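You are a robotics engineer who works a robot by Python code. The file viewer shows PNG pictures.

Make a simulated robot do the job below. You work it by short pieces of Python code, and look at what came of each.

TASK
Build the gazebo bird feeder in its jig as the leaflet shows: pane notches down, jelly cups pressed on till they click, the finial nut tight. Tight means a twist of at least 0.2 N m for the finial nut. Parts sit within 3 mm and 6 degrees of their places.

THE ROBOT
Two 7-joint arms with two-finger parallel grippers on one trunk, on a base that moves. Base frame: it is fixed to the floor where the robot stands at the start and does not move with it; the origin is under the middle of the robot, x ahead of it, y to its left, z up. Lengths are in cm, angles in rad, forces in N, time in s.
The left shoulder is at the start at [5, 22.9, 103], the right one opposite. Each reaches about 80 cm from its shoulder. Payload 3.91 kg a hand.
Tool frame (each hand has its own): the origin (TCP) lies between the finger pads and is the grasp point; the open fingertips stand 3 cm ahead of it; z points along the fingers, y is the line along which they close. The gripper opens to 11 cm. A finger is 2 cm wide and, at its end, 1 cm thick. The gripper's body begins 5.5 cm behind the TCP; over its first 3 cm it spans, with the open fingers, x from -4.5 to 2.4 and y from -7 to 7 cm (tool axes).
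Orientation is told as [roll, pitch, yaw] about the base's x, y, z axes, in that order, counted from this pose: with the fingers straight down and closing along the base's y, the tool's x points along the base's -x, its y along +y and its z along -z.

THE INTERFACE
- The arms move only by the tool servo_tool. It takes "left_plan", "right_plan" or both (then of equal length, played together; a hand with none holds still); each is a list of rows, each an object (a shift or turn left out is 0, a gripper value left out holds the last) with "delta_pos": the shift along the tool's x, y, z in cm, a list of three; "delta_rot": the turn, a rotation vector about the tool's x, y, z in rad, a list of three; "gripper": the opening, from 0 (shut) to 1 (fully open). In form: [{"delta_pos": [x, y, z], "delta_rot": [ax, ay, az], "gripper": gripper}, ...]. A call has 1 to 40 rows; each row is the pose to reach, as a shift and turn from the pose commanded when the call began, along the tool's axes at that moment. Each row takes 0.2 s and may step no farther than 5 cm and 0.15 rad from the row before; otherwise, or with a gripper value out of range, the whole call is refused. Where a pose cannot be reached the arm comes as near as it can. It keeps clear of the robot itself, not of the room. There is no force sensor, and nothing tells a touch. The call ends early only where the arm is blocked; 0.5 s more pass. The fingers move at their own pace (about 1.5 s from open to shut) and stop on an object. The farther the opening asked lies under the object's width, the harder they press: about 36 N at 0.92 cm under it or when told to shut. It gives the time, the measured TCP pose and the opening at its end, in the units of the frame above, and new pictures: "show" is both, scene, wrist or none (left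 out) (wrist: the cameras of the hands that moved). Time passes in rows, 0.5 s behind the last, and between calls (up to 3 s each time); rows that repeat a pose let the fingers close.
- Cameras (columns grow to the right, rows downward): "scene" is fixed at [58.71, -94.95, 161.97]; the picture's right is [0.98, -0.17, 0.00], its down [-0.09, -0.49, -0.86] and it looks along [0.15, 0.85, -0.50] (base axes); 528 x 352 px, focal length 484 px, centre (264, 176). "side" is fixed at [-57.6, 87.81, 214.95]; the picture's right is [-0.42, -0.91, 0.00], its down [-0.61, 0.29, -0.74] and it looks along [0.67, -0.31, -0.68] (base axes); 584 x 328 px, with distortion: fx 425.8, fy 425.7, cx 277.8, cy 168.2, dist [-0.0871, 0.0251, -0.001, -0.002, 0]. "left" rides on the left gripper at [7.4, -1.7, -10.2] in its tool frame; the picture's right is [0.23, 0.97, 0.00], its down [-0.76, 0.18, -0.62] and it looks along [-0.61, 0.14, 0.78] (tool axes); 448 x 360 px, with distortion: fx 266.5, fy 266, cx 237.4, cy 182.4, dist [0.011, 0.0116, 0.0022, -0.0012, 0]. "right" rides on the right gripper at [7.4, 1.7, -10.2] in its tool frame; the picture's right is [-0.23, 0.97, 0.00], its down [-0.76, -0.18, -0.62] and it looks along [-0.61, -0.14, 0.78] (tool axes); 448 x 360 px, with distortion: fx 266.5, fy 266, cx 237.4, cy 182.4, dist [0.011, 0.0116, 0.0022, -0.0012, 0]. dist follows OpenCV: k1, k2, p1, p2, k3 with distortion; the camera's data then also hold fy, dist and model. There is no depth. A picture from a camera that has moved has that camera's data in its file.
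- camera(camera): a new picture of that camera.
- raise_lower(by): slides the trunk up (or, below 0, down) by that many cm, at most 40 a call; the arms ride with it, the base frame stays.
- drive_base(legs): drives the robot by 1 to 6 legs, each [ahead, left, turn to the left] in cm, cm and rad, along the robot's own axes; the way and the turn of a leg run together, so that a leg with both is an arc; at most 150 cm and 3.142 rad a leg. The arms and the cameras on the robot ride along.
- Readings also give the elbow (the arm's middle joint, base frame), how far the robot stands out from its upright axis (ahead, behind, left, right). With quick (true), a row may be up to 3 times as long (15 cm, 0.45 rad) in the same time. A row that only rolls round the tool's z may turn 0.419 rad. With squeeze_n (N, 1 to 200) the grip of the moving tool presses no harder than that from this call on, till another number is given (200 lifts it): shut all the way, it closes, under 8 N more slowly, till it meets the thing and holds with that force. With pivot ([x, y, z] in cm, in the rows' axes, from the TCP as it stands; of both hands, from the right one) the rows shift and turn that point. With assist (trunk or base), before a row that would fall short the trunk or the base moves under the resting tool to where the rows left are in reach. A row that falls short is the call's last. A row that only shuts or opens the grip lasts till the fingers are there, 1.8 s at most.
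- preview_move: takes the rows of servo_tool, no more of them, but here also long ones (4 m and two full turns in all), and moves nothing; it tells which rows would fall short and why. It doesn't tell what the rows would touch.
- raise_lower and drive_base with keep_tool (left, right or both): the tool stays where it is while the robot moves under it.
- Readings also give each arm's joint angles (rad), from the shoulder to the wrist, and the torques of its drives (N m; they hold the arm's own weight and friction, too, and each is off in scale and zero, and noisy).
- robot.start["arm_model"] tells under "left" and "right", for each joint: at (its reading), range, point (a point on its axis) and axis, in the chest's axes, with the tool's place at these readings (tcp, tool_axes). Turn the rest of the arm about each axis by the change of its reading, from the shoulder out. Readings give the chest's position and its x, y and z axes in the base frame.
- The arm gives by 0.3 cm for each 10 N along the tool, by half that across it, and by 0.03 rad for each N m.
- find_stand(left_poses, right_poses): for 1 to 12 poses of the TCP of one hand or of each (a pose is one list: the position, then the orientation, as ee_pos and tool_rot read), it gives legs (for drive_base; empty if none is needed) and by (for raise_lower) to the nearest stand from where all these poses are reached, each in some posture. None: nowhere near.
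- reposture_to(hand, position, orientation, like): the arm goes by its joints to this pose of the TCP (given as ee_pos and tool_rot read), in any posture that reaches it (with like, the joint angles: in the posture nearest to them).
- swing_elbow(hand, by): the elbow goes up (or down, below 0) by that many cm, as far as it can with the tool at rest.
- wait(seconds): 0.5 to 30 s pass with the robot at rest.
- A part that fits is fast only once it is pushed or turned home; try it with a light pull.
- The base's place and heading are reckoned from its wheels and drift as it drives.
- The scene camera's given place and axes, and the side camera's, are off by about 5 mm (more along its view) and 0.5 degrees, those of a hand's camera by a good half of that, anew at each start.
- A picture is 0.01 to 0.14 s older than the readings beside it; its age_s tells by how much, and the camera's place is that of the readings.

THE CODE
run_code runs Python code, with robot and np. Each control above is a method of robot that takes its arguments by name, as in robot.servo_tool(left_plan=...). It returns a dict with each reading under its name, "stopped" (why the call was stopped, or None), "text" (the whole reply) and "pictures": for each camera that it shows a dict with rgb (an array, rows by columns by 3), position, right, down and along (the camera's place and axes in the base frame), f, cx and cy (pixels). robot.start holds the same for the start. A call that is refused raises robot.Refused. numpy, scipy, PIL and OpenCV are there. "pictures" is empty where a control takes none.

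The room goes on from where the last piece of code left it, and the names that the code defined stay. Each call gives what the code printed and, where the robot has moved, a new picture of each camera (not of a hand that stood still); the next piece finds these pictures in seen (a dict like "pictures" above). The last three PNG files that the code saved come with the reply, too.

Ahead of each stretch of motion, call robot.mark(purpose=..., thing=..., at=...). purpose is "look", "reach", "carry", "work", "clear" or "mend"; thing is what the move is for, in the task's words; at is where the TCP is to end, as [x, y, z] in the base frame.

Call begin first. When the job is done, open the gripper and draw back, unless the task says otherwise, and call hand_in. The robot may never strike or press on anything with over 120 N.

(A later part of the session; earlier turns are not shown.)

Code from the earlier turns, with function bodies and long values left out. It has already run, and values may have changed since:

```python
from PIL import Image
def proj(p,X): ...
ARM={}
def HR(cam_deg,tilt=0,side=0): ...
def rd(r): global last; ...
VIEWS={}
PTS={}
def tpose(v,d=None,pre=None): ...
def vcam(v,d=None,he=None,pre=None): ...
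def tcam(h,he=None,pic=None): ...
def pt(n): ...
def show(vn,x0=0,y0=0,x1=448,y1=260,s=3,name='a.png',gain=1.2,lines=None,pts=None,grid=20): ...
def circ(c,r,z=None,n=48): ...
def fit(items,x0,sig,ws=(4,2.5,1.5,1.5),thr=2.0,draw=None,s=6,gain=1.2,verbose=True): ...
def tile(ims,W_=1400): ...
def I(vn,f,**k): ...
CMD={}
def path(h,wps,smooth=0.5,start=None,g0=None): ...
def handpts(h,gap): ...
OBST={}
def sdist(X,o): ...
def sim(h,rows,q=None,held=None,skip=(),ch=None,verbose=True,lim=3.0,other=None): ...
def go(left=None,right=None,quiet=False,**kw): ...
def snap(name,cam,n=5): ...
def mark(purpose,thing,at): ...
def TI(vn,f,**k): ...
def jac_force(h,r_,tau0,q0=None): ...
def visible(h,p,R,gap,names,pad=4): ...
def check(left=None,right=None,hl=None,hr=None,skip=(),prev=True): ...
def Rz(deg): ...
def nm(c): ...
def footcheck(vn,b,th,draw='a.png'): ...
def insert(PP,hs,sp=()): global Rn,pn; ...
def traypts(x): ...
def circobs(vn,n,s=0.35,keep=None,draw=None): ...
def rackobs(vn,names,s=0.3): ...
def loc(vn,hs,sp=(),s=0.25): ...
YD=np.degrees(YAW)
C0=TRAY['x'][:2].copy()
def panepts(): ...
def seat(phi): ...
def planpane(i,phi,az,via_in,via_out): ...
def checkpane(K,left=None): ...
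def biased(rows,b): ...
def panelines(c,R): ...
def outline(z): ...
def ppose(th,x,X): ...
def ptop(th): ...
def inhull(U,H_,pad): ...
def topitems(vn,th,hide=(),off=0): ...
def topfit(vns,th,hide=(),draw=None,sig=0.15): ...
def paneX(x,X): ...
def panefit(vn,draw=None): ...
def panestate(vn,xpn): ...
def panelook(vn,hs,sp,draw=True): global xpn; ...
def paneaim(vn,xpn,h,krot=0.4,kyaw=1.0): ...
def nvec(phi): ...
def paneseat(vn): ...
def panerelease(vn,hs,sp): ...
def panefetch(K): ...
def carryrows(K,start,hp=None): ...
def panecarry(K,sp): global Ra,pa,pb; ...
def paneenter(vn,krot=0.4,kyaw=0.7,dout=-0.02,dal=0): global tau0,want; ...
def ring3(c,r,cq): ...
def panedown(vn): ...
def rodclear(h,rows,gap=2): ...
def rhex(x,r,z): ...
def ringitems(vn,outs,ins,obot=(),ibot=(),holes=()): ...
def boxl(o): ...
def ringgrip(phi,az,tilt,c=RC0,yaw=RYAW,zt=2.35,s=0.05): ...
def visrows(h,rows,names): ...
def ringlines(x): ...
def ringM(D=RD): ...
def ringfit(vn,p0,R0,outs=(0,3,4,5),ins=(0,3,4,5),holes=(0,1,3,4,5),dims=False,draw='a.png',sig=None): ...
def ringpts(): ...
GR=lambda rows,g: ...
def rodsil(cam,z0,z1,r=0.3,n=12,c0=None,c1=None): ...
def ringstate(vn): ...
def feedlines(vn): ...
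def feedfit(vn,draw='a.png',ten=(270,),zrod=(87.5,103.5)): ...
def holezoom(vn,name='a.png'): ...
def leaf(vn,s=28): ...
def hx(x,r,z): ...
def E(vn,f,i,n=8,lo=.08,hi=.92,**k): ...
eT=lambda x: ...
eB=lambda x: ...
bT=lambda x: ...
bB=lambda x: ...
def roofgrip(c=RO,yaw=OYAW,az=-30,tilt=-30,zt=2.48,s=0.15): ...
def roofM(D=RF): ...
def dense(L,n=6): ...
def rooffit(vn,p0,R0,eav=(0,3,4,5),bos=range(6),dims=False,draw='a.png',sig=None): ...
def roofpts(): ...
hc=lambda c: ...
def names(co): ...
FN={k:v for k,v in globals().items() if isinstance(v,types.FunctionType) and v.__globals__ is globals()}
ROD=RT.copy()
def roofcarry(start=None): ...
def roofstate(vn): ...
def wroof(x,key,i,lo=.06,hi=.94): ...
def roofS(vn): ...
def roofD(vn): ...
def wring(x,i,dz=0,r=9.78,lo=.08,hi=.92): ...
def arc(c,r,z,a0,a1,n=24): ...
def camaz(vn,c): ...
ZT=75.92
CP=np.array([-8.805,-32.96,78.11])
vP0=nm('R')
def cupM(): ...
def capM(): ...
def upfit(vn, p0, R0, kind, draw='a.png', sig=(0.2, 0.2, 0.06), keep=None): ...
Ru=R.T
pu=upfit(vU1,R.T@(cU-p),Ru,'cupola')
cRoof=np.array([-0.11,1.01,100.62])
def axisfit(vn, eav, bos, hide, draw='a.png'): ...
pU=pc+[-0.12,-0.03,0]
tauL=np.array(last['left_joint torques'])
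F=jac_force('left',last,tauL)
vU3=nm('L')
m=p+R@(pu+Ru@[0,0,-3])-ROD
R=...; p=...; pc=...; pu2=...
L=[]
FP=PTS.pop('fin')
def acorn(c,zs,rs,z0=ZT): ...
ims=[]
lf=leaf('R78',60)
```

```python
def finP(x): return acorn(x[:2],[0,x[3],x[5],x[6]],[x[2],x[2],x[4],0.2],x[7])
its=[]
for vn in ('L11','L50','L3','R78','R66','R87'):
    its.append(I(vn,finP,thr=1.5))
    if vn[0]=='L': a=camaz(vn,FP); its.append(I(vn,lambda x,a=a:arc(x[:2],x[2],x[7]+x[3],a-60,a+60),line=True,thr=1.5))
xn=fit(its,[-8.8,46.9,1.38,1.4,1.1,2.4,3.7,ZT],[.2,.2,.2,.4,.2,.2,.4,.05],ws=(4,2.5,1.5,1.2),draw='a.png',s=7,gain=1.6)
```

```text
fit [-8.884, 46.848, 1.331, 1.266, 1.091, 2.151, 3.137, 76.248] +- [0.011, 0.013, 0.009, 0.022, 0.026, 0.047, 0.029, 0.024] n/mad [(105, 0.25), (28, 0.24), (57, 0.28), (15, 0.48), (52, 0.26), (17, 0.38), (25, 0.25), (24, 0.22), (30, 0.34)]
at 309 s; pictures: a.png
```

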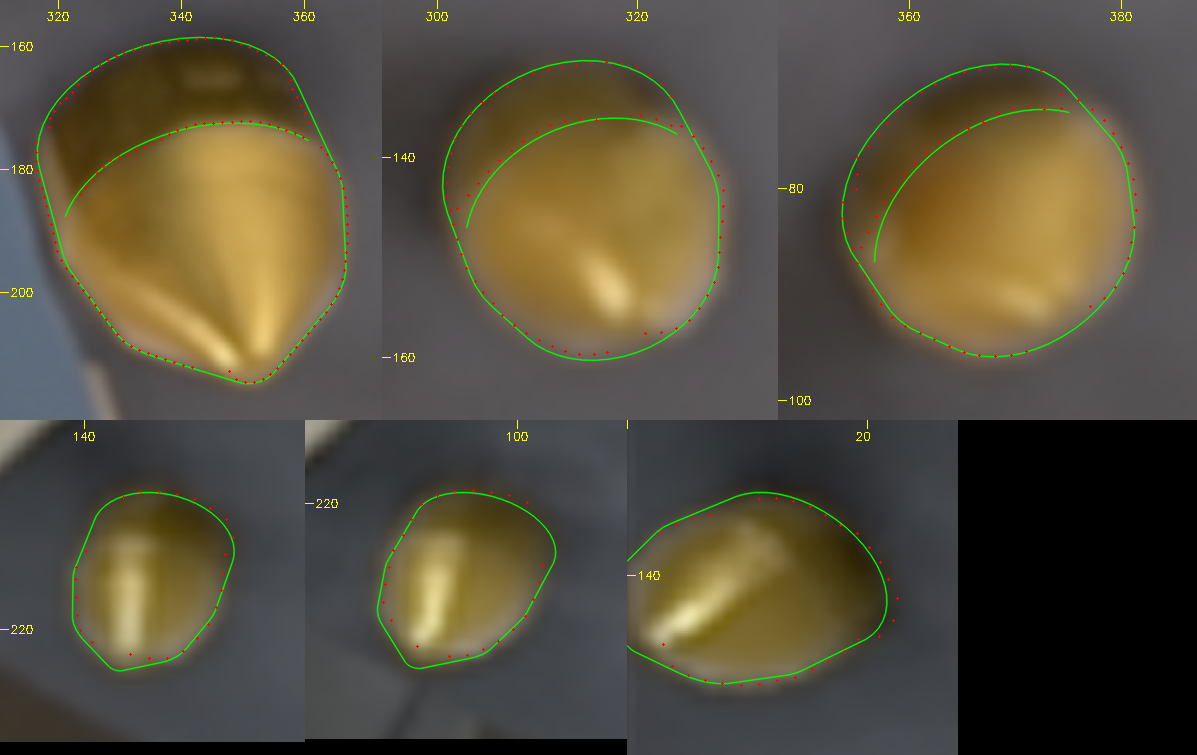

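```python
FP=np.array([-8.88,46.85,ZT]); OBST['finial']=('cyl',FP[0],FP[1],1.33,75,79.4); OBST['cupola2']=('cyl',C0[0],C0[1],2.0,100,103.65)
print(ARM['left']['rng'],ARM['right']['rng'][6])
p,R=tpose(VIEWS[vP0]); pp=upfit(vP0,R.T@(CP-p),R.T,'cap',None); cP=p+R@pp; print(cP,CP)
pc,Rc=CMD['right']; tgtP=np.r_[cP[:2],0.5*(cP[2]+CP[2])-2.19+3.25]-(p-pc); print(tgtP,pc)
pl,Rl=CMD['left']; gpF=FP+[0,0,3.35]; AZF=330
rL=[(pl+[0.05,0.03,0.25],Rl,0.0),(pl+[0.05,0.03,0.25],Rl,5.2/11)]
rL2=path('left',[(pl+[0.05,0.03,6.5],None,dict(v=12)),((-1.5,9,112),HR(210,0)),((-5,28,104),HR(265,0)),((-8.3,43,92),HR(315,0),dict(gap=4.2)),(gpF+[0,0,4.2],HR(AZF,0),dict(v=10))],start=rL[-1][:2],g0=5.2/11)
rR=path('right',[(tgtP,None,dict(v=6,gap=6.9))])
a,b=check(left=rL2,right=rR); print(rodclear('left',rL2,5.2),len(rL2))
sim('left',[(gpF,HR(AZF,0),4.2/11)],q=a[-1][0]); qq=a[0][0]
for az in range(150,520,30):
    o=sim('left',[(ROD+[0,0,2.6],HR(az,0),2.6/11)],q=qq,verbose=False); qq=o[-1][0]; print(az,np.round(qq,2))
```

```text
[[-1.15  2.97]
 [-0.4   2.57]
 [-2.57  2.57]
 [ 0.03  2.51]
 [-2.86  2.86]
 [-2.01  2.01]
 [-3.    3.  ]] [-3.  3.]
fit [0.066, 0.082, 4.58, -0.001] +- [0.017, 0.006, 0.038, 0.007] n/mad [(178, 0.06), (23, 0.07), (39, 0.06)]
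[ -8.82 -32.9   78.09] [ -8.8  -32.96  78.11]
[ -8.74 -33.13  79.21] [ -8.8  -33.06  82.72]
left 26 rows; ik err 0.00@0 margin(joint,row) (0.26, 6, 5) q [ 1.28  1.53 -1.84  1.8  -1.73  1.03 -0.2 ] elbow [-34.  53. 118.] 
   near: {'rod/hand': (1.4, 4), 'roof2/hand': (1.2, 0), 'cupola2/hand': (0.6, 1), 'finial/hand': (1.3, 25)}
right 6 rows; ik err 0.01@1 margin(joint,row) (0.41, 3, 4) q [ 1.41  1.17 -2.15  1.98 -1.97  0.95  0.95] elbow [-24. -52. 116.] 
   near: {'cap/hand': (0.4, 4), 'table/hand': (0.5, 5)}
   arms apart (26.2, 0)
   preview every row is in reach
[2.2, 2.2, 2.3, 1.5, 1.4, 2.8, 5.4, 8.1, 11.0, 13.2, 13.4, 14.3, 16.0, 18.0, 20.4, 22.7, 25.2, 28.0, 30.9, 33.5, 35.2, 36.5, 37.7, 38.9, 39.6, 39.8] 26
left 1 rows; ik err 0.00@0 margin(joint,row) (9, 0, 0) q [ 1.21  1.45 -1.9   1.71 -1.74  0.91 -0.19] elbow [-32.  53. 117.] 
   near: {'table/hand': (0.5, 0), 'finial/hand': (0.8, 0), 'prack/hand': (2.3, 0)}
150 [ 1.69  0.32 -1.44  1.7  -1.43  1.73 -2.26]
180 [ 1.71  0.32 -1.46  1.7  -1.42  1.71 -1.74]
210 [ 1.73  0.33 -1.48  1.7  -1.4   1.69 -1.22]
240 [ 1.75  0.33 -1.51  1.7  -1.39  1.67 -0.7 ]
270 [ 1.77  0.33 -1.53  1.7  -1.37  1.65 -0.18]
300 [ 1.8   0.33 -1.57  1.7  -1.34  1.62  0.34]
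330 [ 1.83  0.33 -1.6   1.7  -1.32  1.59  0.85]
360 [ 1.86  0.33 -1.64  1.7  -1.29  1.56  1.37]
390 [ 1.9   0.32 -1.68  1.7  -1.26  1.53  1.88]
420 [ 1.94  0.32 -1.73  1.7  -1.23  1.49  2.39]
450 [ 1.99  0.31 -1.79  1.7  -1.18  1.44  2.9 ]
480 [ 2.49  0.01 -2.42  1.7  -0.5   0.99  3.  ]
510 [ 2.7  -0.28 -2.57  1.72  0.06  0.9   3.  ]
at 309 s; pictures: scene, side
```

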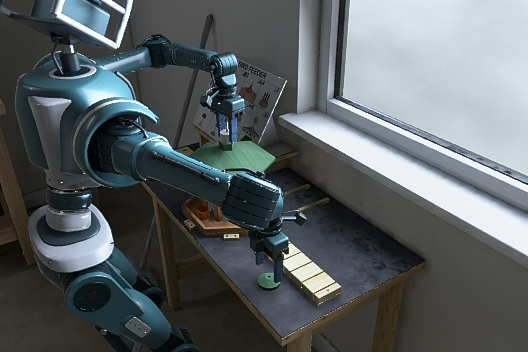

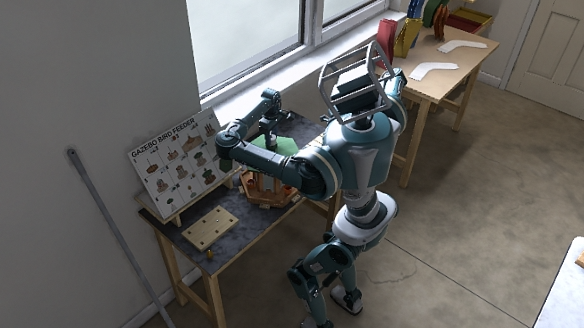

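```python
mark('clear','cupola',pl+[0,0,6.5]); go(left=rL,quiet=True)
mark('reach','cap',tgtP); tauE=np.array(last['right_joint torques'])
go(left=rL2,right=rR+[rR[-1]]*2+[(rR[-1][0],rR[-1][1],0.0)],squeeze_n=20)
vF0=nm('L'); snap(vF0,'left',8); vP1=nm('R'); snap(vP1,'right',8); OBST.pop('cap')
print('force',jac_force('right',last,tauE))
p,R=tpose(VIEWS[vP1]); Rp=R.T; pp=upfit(vP1,R.T@(cP-p),Rp,'cap'); print(p+R@pp)
FZ=[0.3,1.58,2.47,3.46]; FR=[1.32,1.32,1.09,0.2]
show(vF0,150,30,330,200,5,'b.png',pts=[],lines=[circ(FP[:2],r,ZT+z) for z,r in zip(FZ,FR)]);
```

```text
t 314.8 left at [-9.   46.73 83.27] err [-0.12 -0.12 -0.2 ] [ 2. -1. -3.] gap 4.26 q [ 1.2   1.53 -1.76  1.8  -1.73  1.03 -0.2 ] chest z 119.66
t 314.8 right at [ -8.76 -33.01  79.17] err [-0.02  0.12 -0.04] [3. 3. 1.] gap 5.71 q [ 1.4   1.16 -2.14  1.97 -1.98  0.95  0.96] chest z 119.66
force [-0.52 -0.69 -0.03]
fit [-0.041, -0.021, 1.026, 0.0] +- [0.017, 0.006, 0.028, 0.006] n/mad [(153, 0.08), (26, 0.07), (56, 0.08)]
[ -8.82 -33.03  78.13]
at 315 s; pictures: scene, right, left, side, a.png, b.png
```

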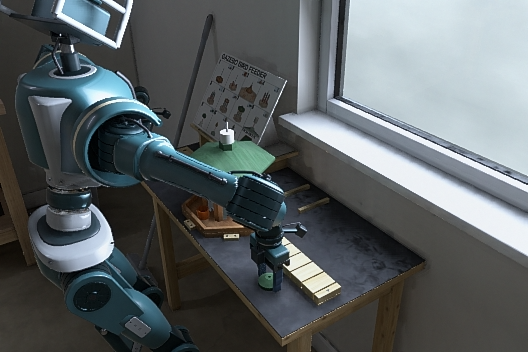

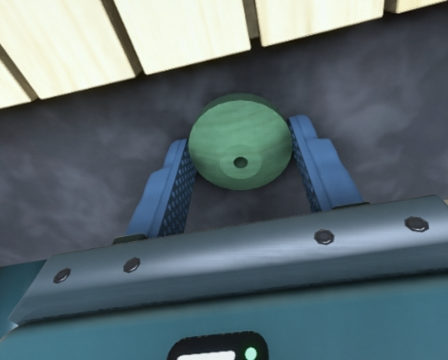

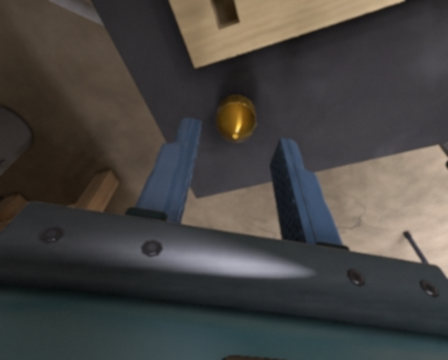

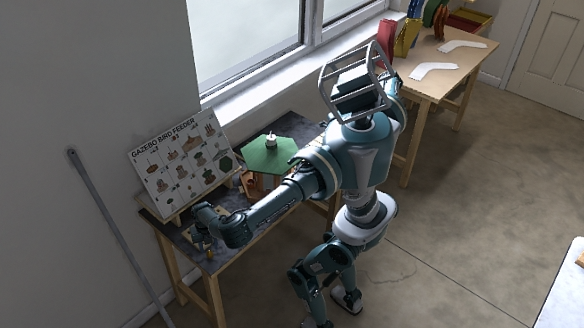

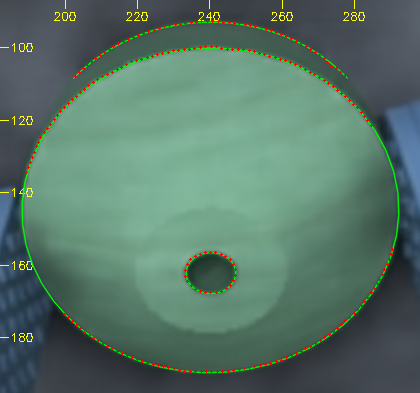

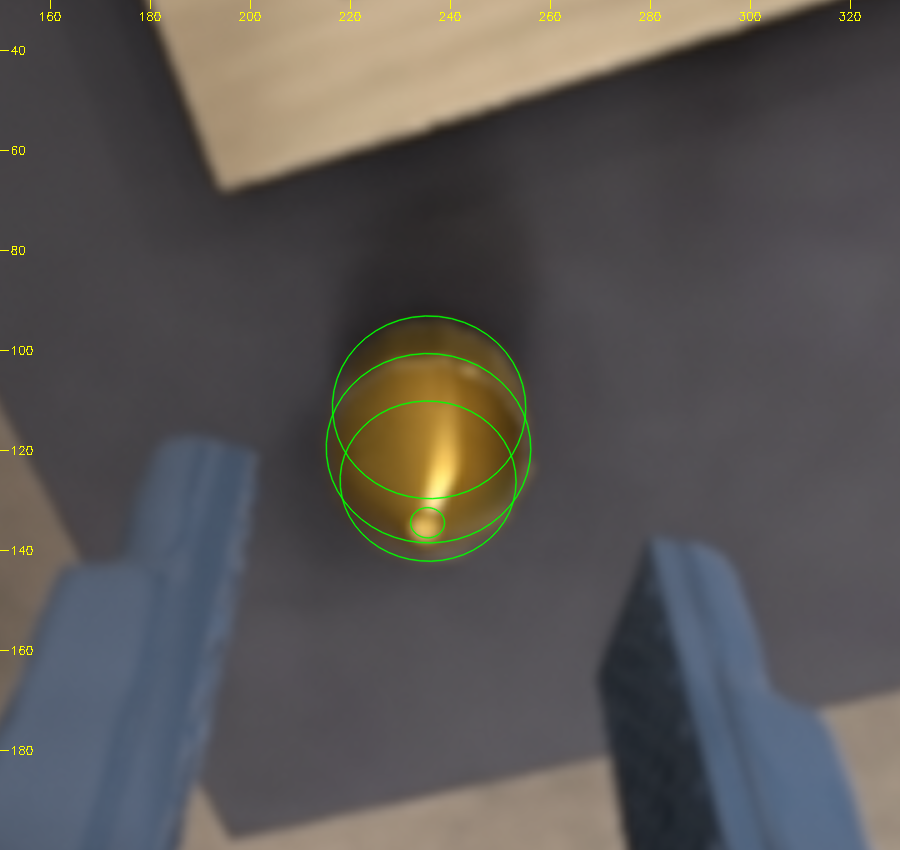

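```python
pc,Rc=CMD['right']; RhP=Rp.T.copy(); 
ldP=(pp+np.vstack([circ((0,0),2.9,-2.19),circ((0,0),2.9,-1.2),[[0,0,-2.19]]])@Rp.T,0.0)
hov=ROD+[0,0,2.19+0.65]-Rc@pp+[-0.05,-0.12,0.08]
rC=path('right',[(pc+[0,0,4],None,dict(v=12)),((-7.8,-28,95),None),((-5,-15,108),None),(hov+[-0.5,-2,2.2],None,dict(v=16)),(hov,None,dict(v=5))],g0=0)
a,b=check(right=GR(rC,5.7),hr=ldP); cl=[round(float(sdist(r[0]+ldP[0]@r[1].T,OBST['rod']).min()),1) for r in rC]; print(cl)
assert min(cl)>0.5
mark('carry','cap',hov-[0,0,3.8]); go(right=rC); vP2=nm('R'); snap(vP2,'right',8)
Ls=[cRoof+dense(L)@Rz(YD-0.1).T for k,L in roofM().items() if k in('eT','bT','bB')]+[circ(cRoof[:2],2.01,z) for z in (100.62,103.62)]
vis=visible('right',*tpose(VIEWS[vP2]),5.7,['k1','k2','r1','r2','sh1']); print(vis)
show(vP2,name='b.png',pts=[pt(n) for n in vis],lines=Ls); show(vP2,195,45,285,135,10,'a.png',pts=[],grid=10);
```

```text
right 20 rows; ik err 0.01@0 margin(joint,row) (0.28, 4, 6) q [ 1.92  0.2  -1.67  1.59 -1.23  1.54  1.35] elbow [ -8. -28. 130.] 
   near: {'table/hand': (0.9, 0), 'table/load': (0.7, 0), 'krack/load': (2.1, 1), 'rod/load': (0.8, 19), 'rod/hand': (1.0, 19)}
   arms apart (31.9, 18)
   preview every row is in reach
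[32.1, 32.1, 31.6, 30.4, 28.8, 27.0, 24.6, 21.8, 18.9, 16.0, 13.1, 10.1, 7.1, 4.3, 2.5, 2.5, 2.3, 1.4, 0.9, 0.8]
t 319.0 right at [ -0.15   1.03 110.78] err [-0.03  0.15  0.03] [ 3.  3. -2.] gap 5.71 q [ 1.93  0.2  -1.68  1.58 -1.22  1.53  1.36] chest z 119.41
{'r1': [38, 81]}
at 319 s; pictures: scene, right, side, b.png, a.png
```

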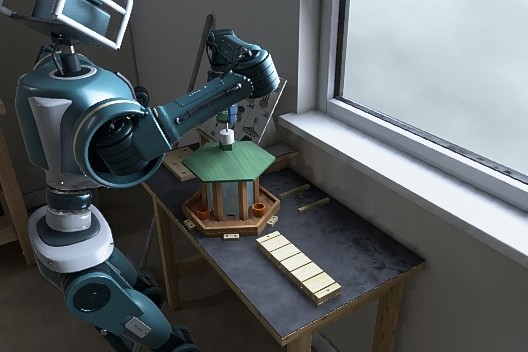

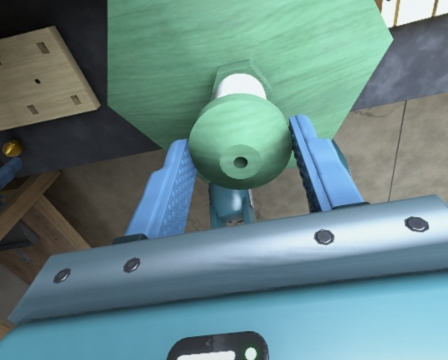

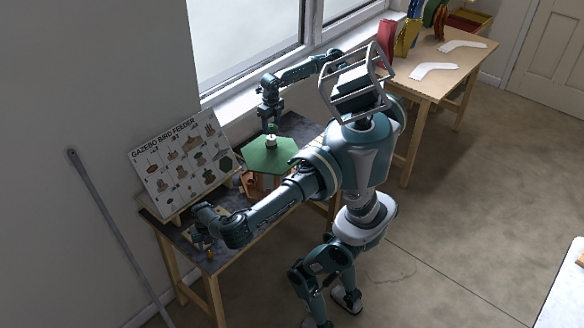

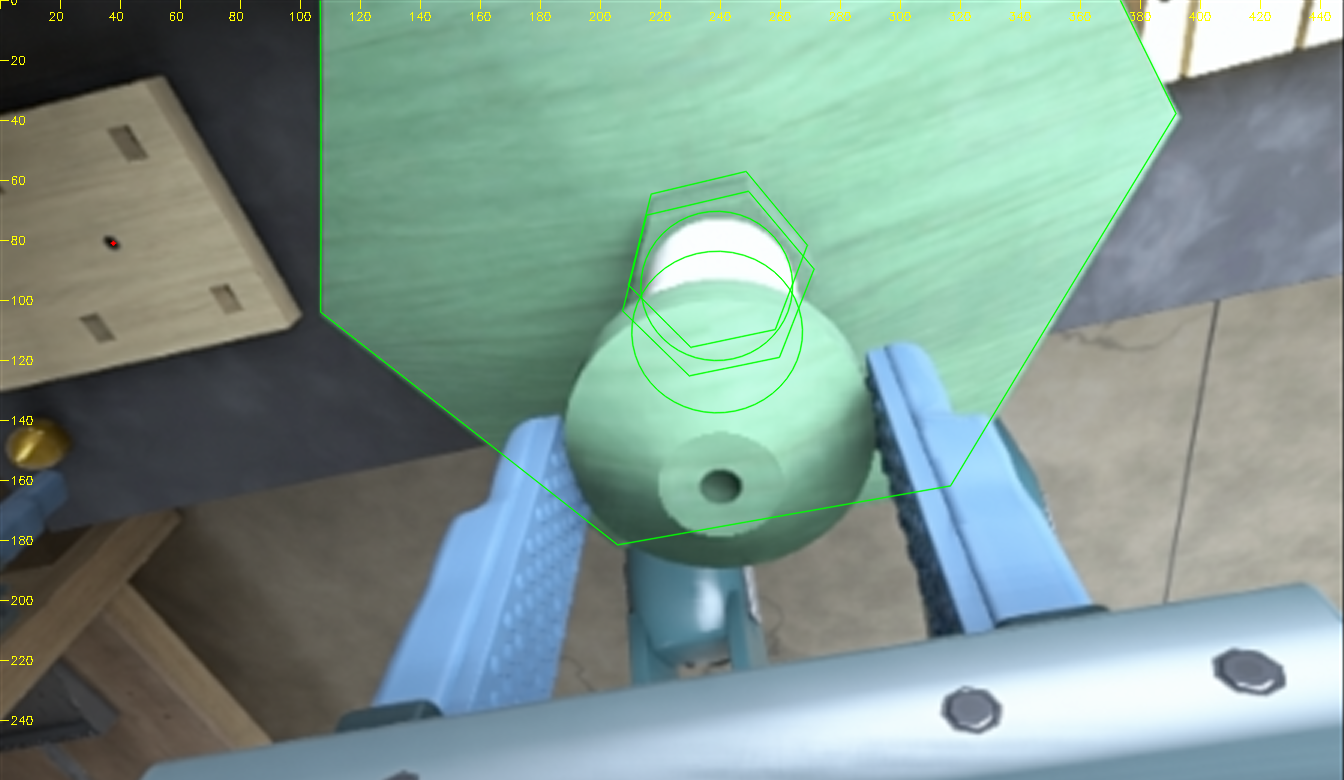

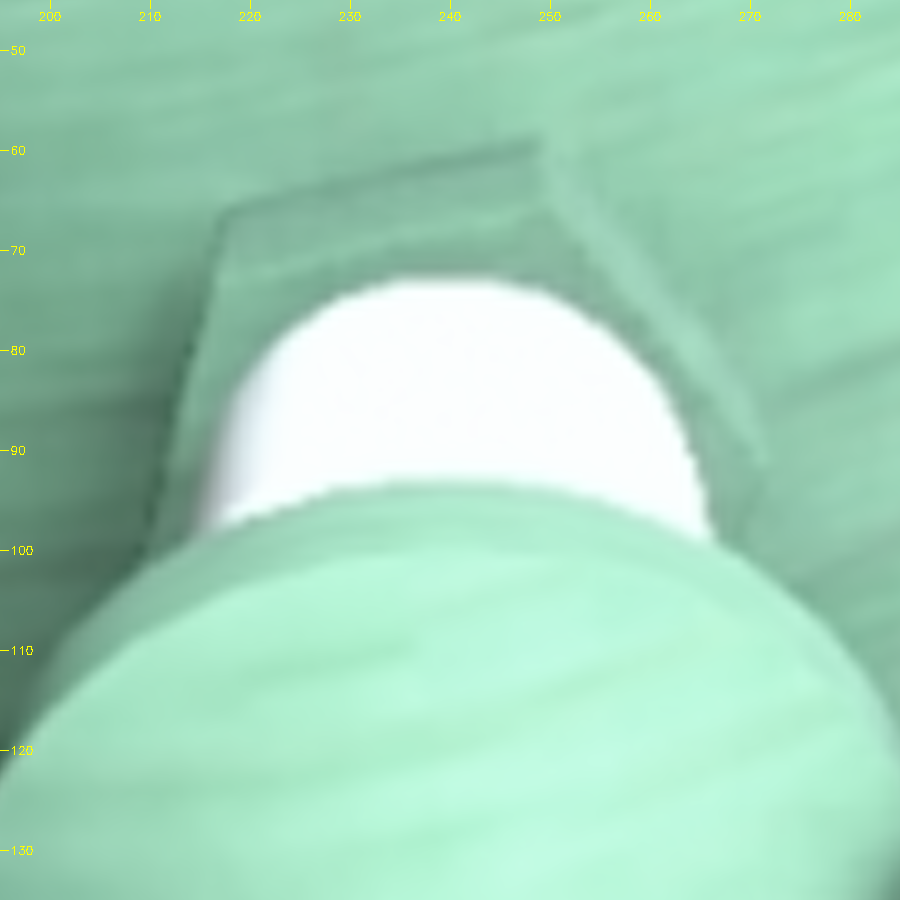

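```python
loc(vP2,[n for n in PTS if n[0]=='q'],['r1'])
p,R=tpose(VIEWS[vP2]); pp2=upfit(vP2,pp,Rp,'cap',None,sig=(.03,.03,.02)); print('in hand',pp2-pp)
mouth=p+R@(pp+Rp@[0,0,-2.19]); print('by landmarks: mouth - tip',mouth-ROD,'track',p-CMD['right'][0],'tilt',R@Rp@[0,0,1e3])
xa=axisfit(vP2,(0,1,3,4),(),[p+ldP[0]@R.T],draw=None); print('by the roof: mouth - tip',mouth-ROD-xa[:3])
a_=camaz(vP2,cRoof); xk=fit([I(vP2,lambda x:arc(cRoof[:2]+x[:2],2.01,100.62+xa[2],a_-70,a_+70),line=True,thr=2)],[0,0],[.2,.2],draw='a.png'); print('by the cupola: mouth - tip',(mouth-ROD)[:2]-xk)
snap('S29','scene',16); snap('D29','side',16)
Ls=[p+(pp+L@Rp.T)@R.T for L in capM().values()]+[circ(cRoof[:2],2.01,z) for z in (100.62,103.62)]
Image.fromarray(tile([show('S29',208,102,248,150,14,None,pts=[],grid=10),show('S29',208,102,248,150,14,None,pts=[ROD],lines=Ls,grid=10),show('D29',256,118,286,152,18,None,pts=[],grid=10),show('D29',256,118,286,152,18,None,pts=[ROD],lines=Ls,grid=10)],1150)).save('b.png')
```

```text
fit [-0.035, -0.02, 1.03, -0.003] +- [0.01, 0.006, 0.016, 0.004] n/mad [(148, 0.08), (26, 0.09), (54, 0.23)]
in hand [0.01 0.   0.  ]
by landmarks: mouth - tip [-0.06 -0.07  0.83] track [-0.01  0.05  0.1 ] tilt [  -0.13    0.21 1000.  ]
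fit [-0.1, -0.075, 0.079, -0.002, 0.019] +- [0.017, 0.007, 0.047, 0.001, 0.024] n/mad [(65, 0.03), (46, 0.03), (72, 0.04), (23, 0.19)]
by the roof: mouth - tip [0.04 0.   0.75]
fit [-0.184, -0.089] +- [0.012, 0.016] n/mad [(43, 0.14)]
by the cupola: mouth - tip [0.12 0.02]
at 319 s; pictures: a.png, b.png
```

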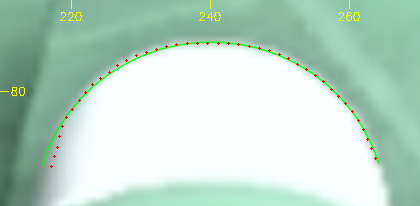

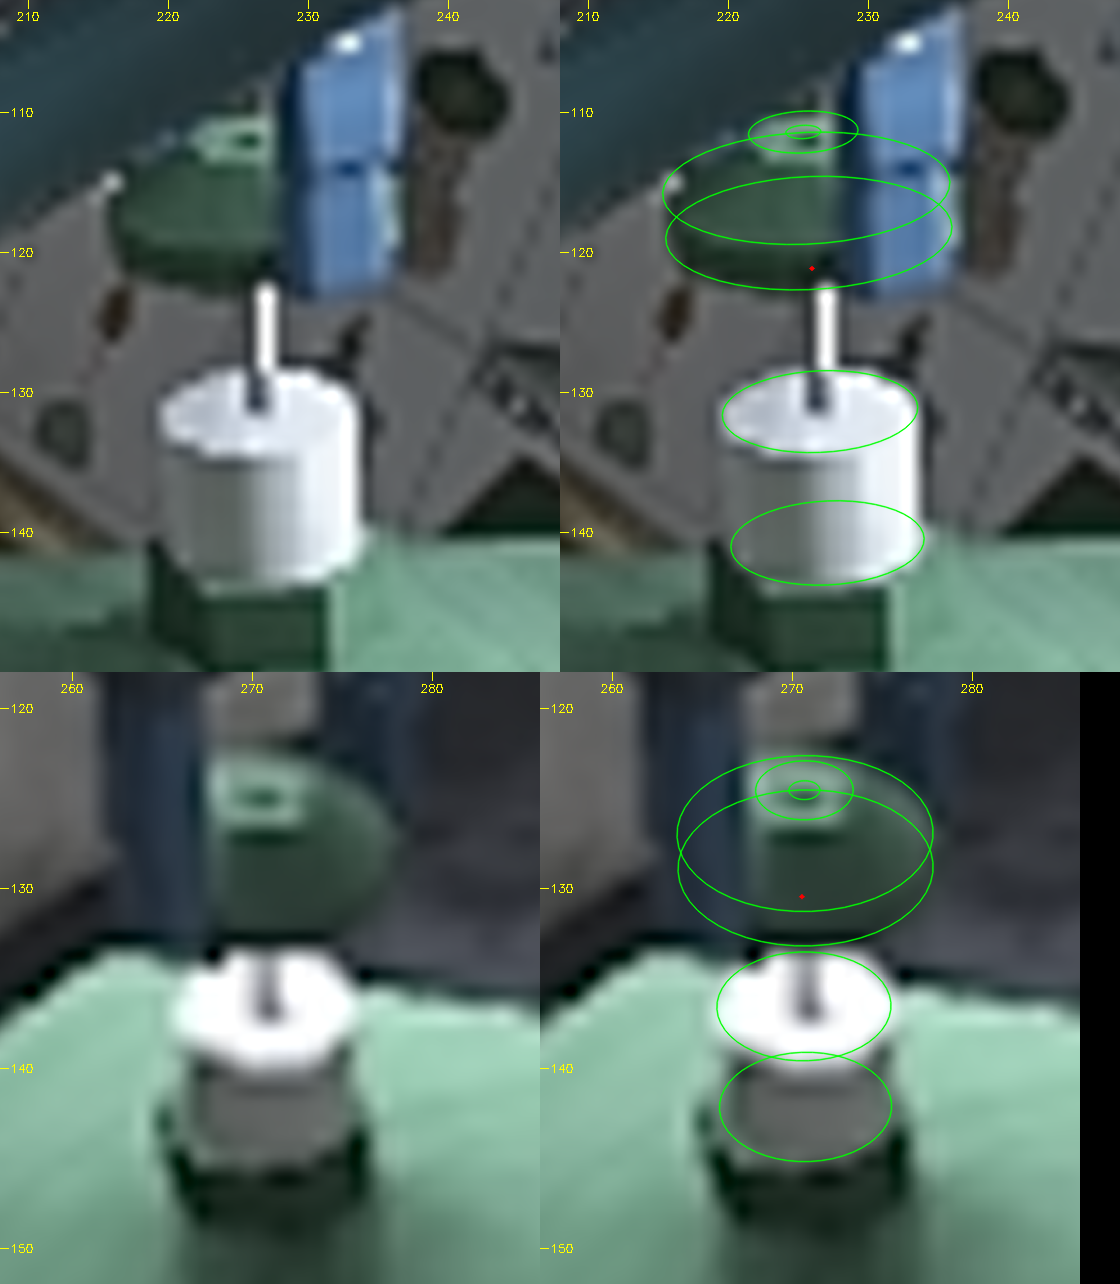

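```python
pc,Rc=CMD['right']; pU=pc+[-0.02,0.0,0]; tau0=np.array(last['right_joint torques'])
go(right=path('right',[(pU-[0,0,1.15],None,dict(v=1.5))],g0=0)); F=jac_force('right',last,tau0); print('force',F)
vP3=nm('R'); snap(vP3,'right',8); loc(vP3,[n for n in PTS if n[0]=='q'],['r1']); p,R=tpose(VIEWS[vP3]); pp2=upfit(vP3,pp,Rp,'cap',None,sig=(.1,.1,.1)); print('in hand',pp2-pp)
m=p+R@(pp+Rp@[0,0,-2.19])-ROD; print('mouth - tip',m)
if F[2]>-3 and m[2]<-0.25 and np.linalg.norm(pp2-pp)<0.1:
    dz=m[2]+ROD[2]-103.63; pc=CMD['right'][0]
    go(right=path('right',[(pc-[0,0,dz-0.4],None,dict(v=4)),(pc-[0,0,dz+0.2],None,dict(v=2))],g0=0)); print('force',jac_force('right',last,tau0))
    vP4=nm('R'); snap(vP4,'right',8); loc(vP4,[n for n in PTS if n[0]=='q'],['r1']); p,R=tpose(VIEWS[vP4]); pp2=upfit(vP4,pp,Rp,'cap',None,sig=(.1,.1,.1)); print('in hand',pp2-pp,'top',p+R@pp2)
    show(vP4,180,70,300,200,8,'a.png',pts=[ROD],grid=10)
```

```text
t 320.7 right at [ -0.14   1.08 109.46] err [-0.    0.2  -0.14] [ 1.  1. -0.] gap 5.71 q [ 1.91  0.2  -1.69  1.6  -1.24  1.51  1.36] chest z 119.41
force [-1.53 -1.51  0.01]
fit [-0.039, -0.022, 1.034, -0.001] +- [0.018, 0.007, 0.031, 0.007] n/mad [(148, 0.11), (26, 0.09), (54, 0.17)]
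in hand [ 0.   -0.    0.01]
mouth - tip [-0.11  0.09 -0.51]
t 322.1 right at [ -0.06   1.   106.85] err [0.07 0.13 0.11] [ 1. -0. -0.] gap 5.71 q [ 1.87  0.2  -1.72  1.61 -1.28  1.47  1.37] chest z 119.42
force [ 1.37  1.6  -4.18]
fit [-0.031, -0.014, 1.03, -0.002] +- [0.028, 0.009, 0.048, 0.011] n/mad [(150, 0.11), (11, 0.22), (56, 0.14)]
in hand [0.01 0.01 0.  ] top [ -0.1    1.04 105.88]
at 322 s; pictures: scene, right, side, a.png
```

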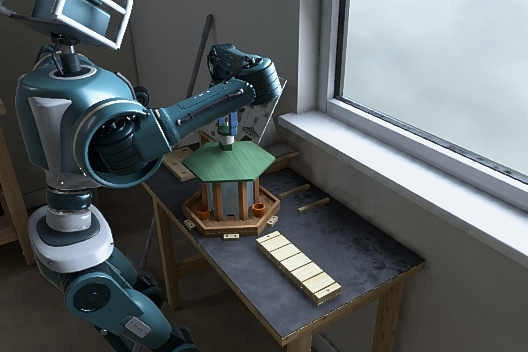

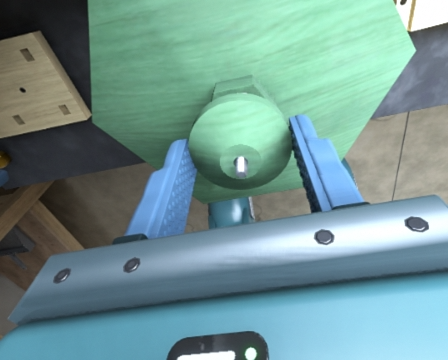

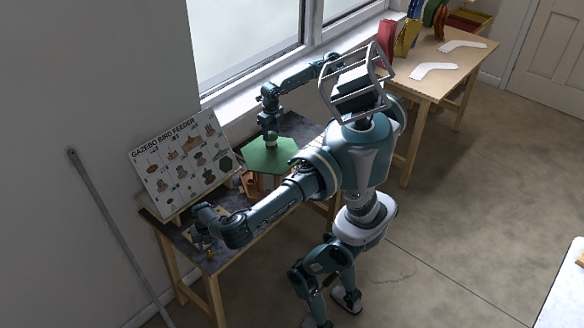

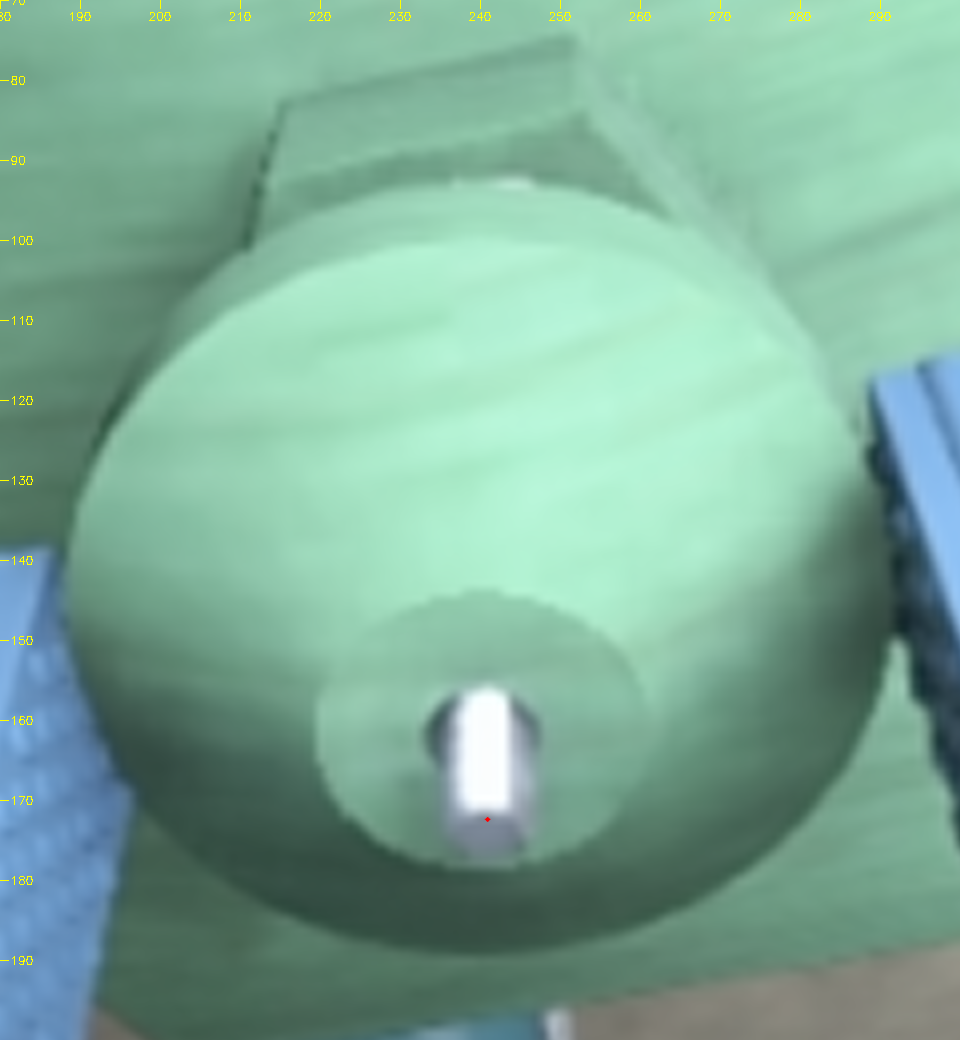

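```python
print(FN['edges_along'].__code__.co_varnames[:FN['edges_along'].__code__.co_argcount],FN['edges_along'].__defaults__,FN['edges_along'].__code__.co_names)
def finfit(vn,p0,R0,draw='a.png',sig=(.2,.2,.05),chan=np.array([1,0.3,-1.3]),dims=False):
    cam=(tcam(VIEWS[vn]['cam'])['position']-p0)@R0; a=np.degrees(np.arctan2(cam[1],cam[0])); B=lambda x,X:np.array(x[:3])+X@R0.T
    P=lambda x:np.vstack([circ((0,0),r+x[3],z) for z,r in zip(FZ,FR)])
    its=[TI(vn,lambda x:B(x,P(x)),thr=1.5,chan=chan),TI(vn,lambda x:B(x,arc((0,0),FR[1]+x[3],FZ[1],a-55,a+55)),line=True,thr=1.5)]
    x=fit(its,list(p0)+[0],list(sig)+[.03],ws=(4,2.5,1.5,1.5),draw=draw,s=8,gain=1.6); return np.array(x[:3])
loc(vF0,[n for n in PTS if n[0]=='q'],['r1','r2'])
p,R=tpose(VIEWS[vF0]); pf=finfit(vF0,R.T@(FP-p),R.T); cF=p+R@pf; print(cF,FP,'track',p-CMD['left'][0])
```

```text
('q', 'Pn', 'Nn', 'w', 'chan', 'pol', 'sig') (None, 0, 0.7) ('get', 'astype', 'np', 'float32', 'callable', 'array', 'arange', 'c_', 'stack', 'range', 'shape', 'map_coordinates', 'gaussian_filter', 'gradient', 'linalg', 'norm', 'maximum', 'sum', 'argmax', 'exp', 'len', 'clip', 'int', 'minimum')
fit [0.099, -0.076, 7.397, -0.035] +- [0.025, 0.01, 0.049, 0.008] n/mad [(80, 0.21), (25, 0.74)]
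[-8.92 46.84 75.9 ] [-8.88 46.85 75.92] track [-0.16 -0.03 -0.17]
at 322 s; pictures: a.png
```

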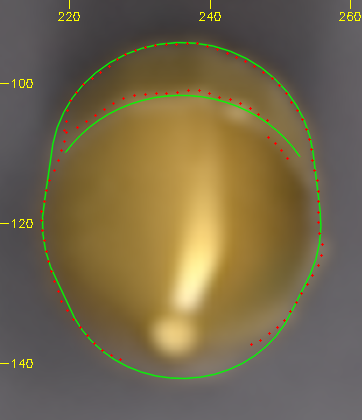

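```python
OBST['cap2']=('cyl',C0[0],C0[1],2.9,103.6,104.7)
pc,Rc=CMD['right']; pl,Rl=CMD['left']; tgtF=np.r_[0.5*(cF+FP)[:2],ZT+3.38]-(p-pl); print(tgtF,pl)
r0=[(pc+[0,0,0.15],Rc,0.0),(pc+[0,0,0.15],Rc,7.0/11)]
rR=path('right',[(pc+[0,0,5],None,dict(v=12)),((-2,-9,112),None),((-5.5,-25,103),None),((-6.5,-33,88),None,dict(v=16))],start=r0[-1][:2],g0=7/11)
rL=path('left',[(tgtF,None,dict(v=6,gap=3.8))])
a,b=check(left=rL,right=rR); cl=rodclear('right',rR,7); print(cl)
Hp=handpts('right',7); print([round(float(sdist(r[0]+Hp@r[1].T,OBST['cap2']).min()),1) for r in rR])
```

```text
[-8.74 46.88 79.47] [-8.88 46.85 83.47]
left 6 rows; ik err 0.01@1 margin(joint,row) (0.76, 3, 5) q [ 1.14  1.46 -1.81  1.72 -1.74  0.93 -0.19] elbow [-32.  53. 117.] 
   near: {'finial/hand': (0.5, 5), 'table/hand': (0.7, 5), 'prack/hand': (2.2, 3)}
right 18 rows; ik err 0.01@17 margin(joint,row) (0.33, 4, 11) q [ 1.58  1.25 -2.02  2.07 -1.79  1.19  0.85] elbow [-26. -53. 119.] 
   near: {'rod/hand': (1.9, 3), 'cupola2/hand': (1.5, 0), 'cap2/hand': (0.4, 0)}
   arms apart (31.9, 1)
   preview every row is in reach
[3.0, 3.0, 2.6, 1.9, 2.3, 4.9, 8.1, 11.1, 14.3, 17.5, 20.0, 22.0, 23.5, 25.0, 26.4, 27.7, 28.5, 28.8]
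[0.4, 0.9, 2.6, 3.8, 4.2, 4.3, 6.0, 8.8, 11.8, 15.0, 17.7, 19.4, 20.8, 22.3, 23.8, 25.3, 26.4, 26.7]
at 322 s; pictures: scene, side
```

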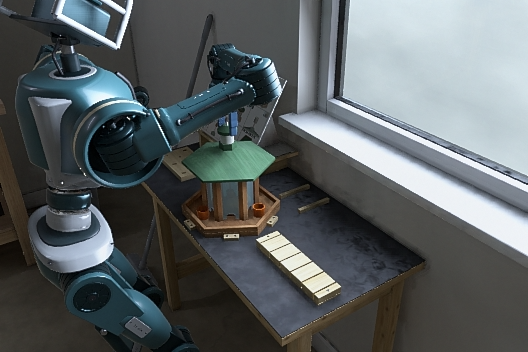

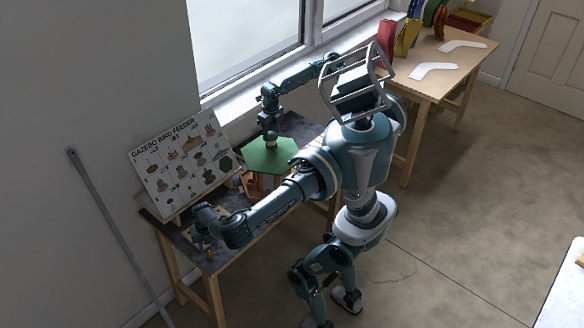

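```python
tgtF=tgtF-[0.03,0,0.07]; rL=path('left',[(tgtF,None,dict(v=6,gap=3.8))])
mark('clear','cap',(-6.5,-33,88)); go(right=r0,quiet=True)
mark('reach','finial nut',tgtF); go(left=rL,right=rR); vF1=nm('L'); snap(vF1,'left',8)
p,R=tpose(VIEWS[vF1]); pf=finfit(vF1,R.T@(cF-p),R.T); print(pf,p+R@pf)
snap('S30','scene',16); show('S30',205,105,250,155,16,'b.png',pts=[ROD],grid=10);
```

```text
t 326.9 left at [-8.73 46.8  79.33] err [ 0.04 -0.07 -0.07] [-1.  2.  1.] gap 3.77 q [ 1.16  1.45 -1.84  1.71 -1.74  0.91 -0.19] chest z 119.69
t 326.9 right at [ -6.61 -32.94  87.94] err [-0.11  0.06 -0.06] [ 0.  2. -1.] gap 7.02 q [ 1.56  1.25 -2.01  2.07 -1.8   1.18  0.86] chest z 119.69
fit [-0.039, 0.101, 3.492, -0.026] +- [0.032, 0.011, 0.048, 0.01] n/mad [(108, 0.45), (28, 0.46)]
[-0.04  0.1   3.49] [-8.9  46.81 75.87]
at 327 s; pictures: scene, right, left, side, a.png, b.png
```

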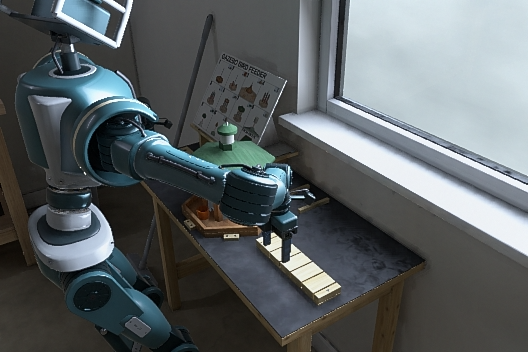

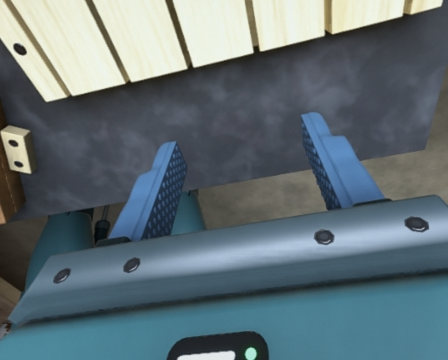

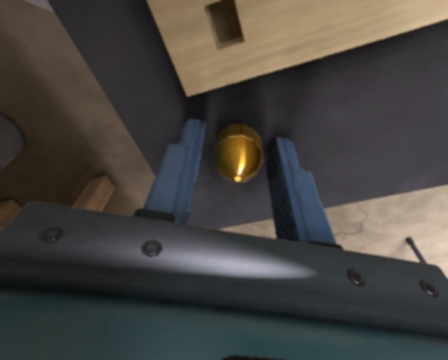

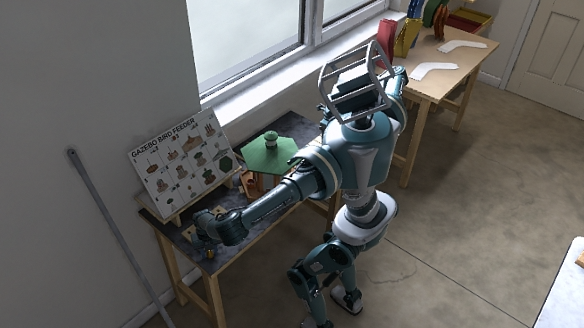

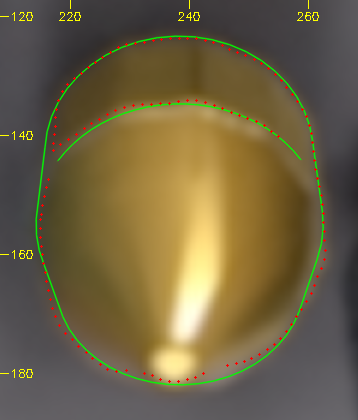

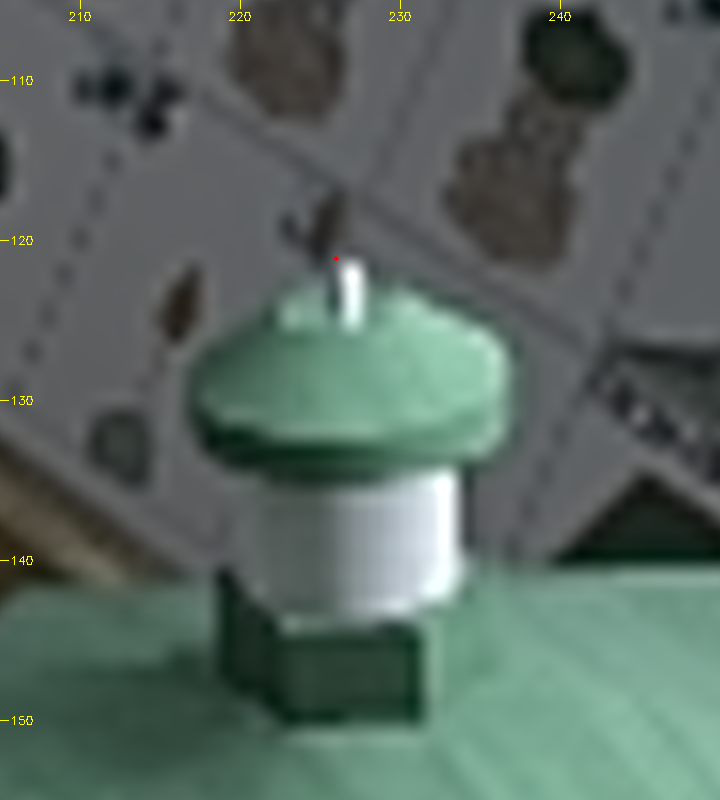

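```python
go(left=[(*CMD['left'],0.0)],squeeze_n=20); vF2=nm('L'); snap(vF2,'left',8); OBST.pop('finial')
p,R=tpose(VIEWS[vF2]); Rf=R.T; pf=finfit(vF2,np.r_[pf[0],0,3.45],Rf,sig=(.1,.1,.04)); print(pf,p+R@pf,Rf@[0,0,1e3])
show(vF2,195,105,285,195,10,'b.png',pts=[],grid=10,gain=1.7)
pl,Rl=CMD['left']; RhF=HR(440,0); hov=ROD+[0,0,0.2+0.7]-RhF@pf+[0.0,0.05,0.1]
ldF=(pf+np.vstack([circ((0,0),1.3,0),[[0,0,0]]])@Rf.T,0.0)
rC=path('left',[(pl+[0,0,4],None,dict(v=12)),((-8,40,96),HR(355,0)),((-5,20,110),HR(400,0)),(hov+[-0.5,2.5,2.2],HR(435,0),dict(v=16)),(hov,RhF,dict(v=5))],g0=0)
a,b=check(left=GR(rC,2.6),hl=ldF); cl=[round(float(sdist(r[0]+ldF[0]@r[1].T,OBST['rod']).min()),1) for r in rC]; print(cl)
```

```text
t 327.6 left at [-8.73 46.81 79.33] err [ 0.04 -0.07 -0.07] [-1.  2.  1.] gap 2.65 q [ 1.16  1.45 -1.84  1.71 -1.74  0.91 -0.19] chest z 119.69
fit [-0.011, -0.006, 3.476, -0.036] +- [0.026, 0.013, 0.038, 0.009] n/mad [(68, 0.48), (29, 0.26)]
[-0.01 -0.01  3.48] [-8.82 46.9  75.89] [   -1.74     2.05 -1000.  ]
left 23 rows; ik err 0.02@19 margin(joint,row) (0.22, 7, 22) q [ 1.79  0.33 -1.5   1.69 -1.34  1.68  2.79] elbow [ -7.  30. 126.] 
   near: {'table/hand': (1.1, 0), 'table/load': (0.6, 0), 'rod/load': (1.1, 22), 'rod/hand': (1.5, 22)}
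   arms apart (27.2, 22)
   preview every row is in reach
[45.0, 45.0, 44.4, 43.0, 41.2, 39.1, 36.6, 33.5, 30.3, 27.0, 23.8, 20.5, 17.3, 14.2, 11.2, 8.2, 5.5, 3.6, 2.8, 2.2, 1.6, 1.2, 1.1]
at 328 s; pictures: scene, left, side, a.png, b.png
```

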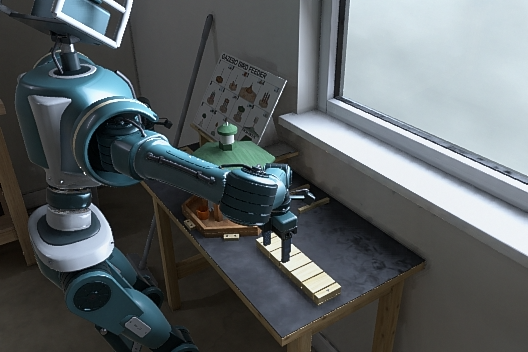

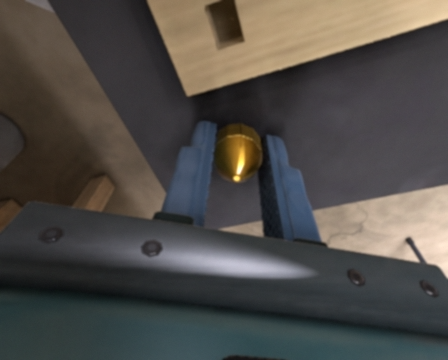

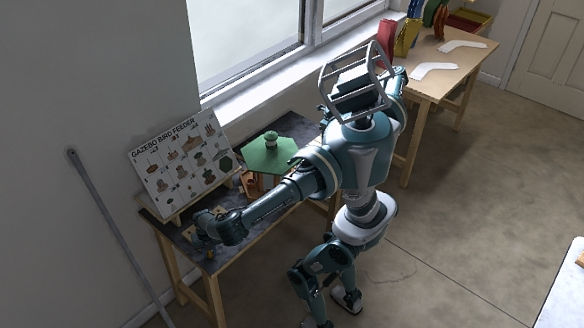

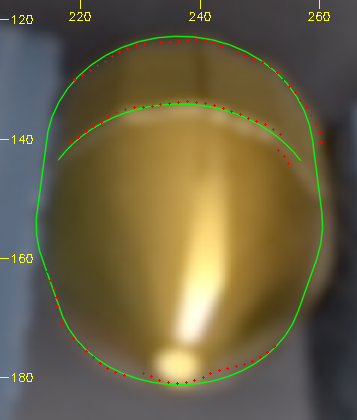

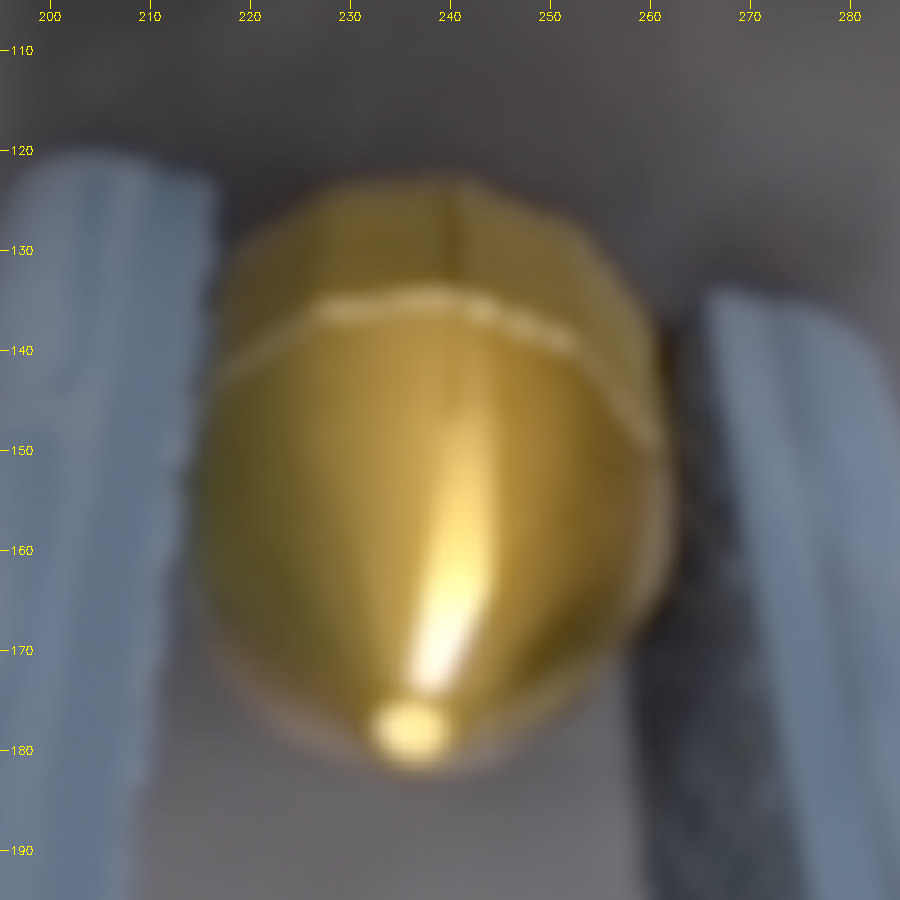

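```python
AZ0=435; RhF=HR(AZ0,0); hov=ROD+[0,0,0.2+0.7]-RhF@pf+[0.0,0.05,0.1]
rC=path('left',[(pl+[0,0,4],None,dict(v=12)),((-8,40,96),HR(355,0)),((-5,20,110),HR(400,0)),(hov+[-0.5,2.5,2.2],HR(431,0),dict(v=16)),(hov,RhF,dict(v=5))],g0=0)
mark('carry','finial nut',hov-[0,0,1.8]); go(left=rC); vF3=nm('L'); snap(vF3,'left',10)
cCap=np.array([-0.11,1.02,105.85])
Ls=[cRoof+dense(L)@Rz(YD-0.1).T for k,L in roofM().items() if k in('eT','bT')]+[cCap+L for L in capM().values()]
vis=visible('left',*tpose(VIEWS[vF3]),2.65,['k1','k2','r1','r2','sh1']); print(vis)
show(vF3,name='b.png',pts=[pt(n) for n in vis],lines=Ls); show(vF3,180,65,300,195,8,'a.png',pts=[],grid=10);
```

```text
t 332.6 left at [ -0.04   0.92 111.28] err [ 0.05 -0.16  0.  ] [-3. -3. -3.] gap 2.64 q [ 1.83  0.33 -1.54  1.68 -1.32  1.65  2.69] chest z 119.52
{'k1': [242, 156]}
at 333 s; pictures: scene, left, side, b.png, a.png
```

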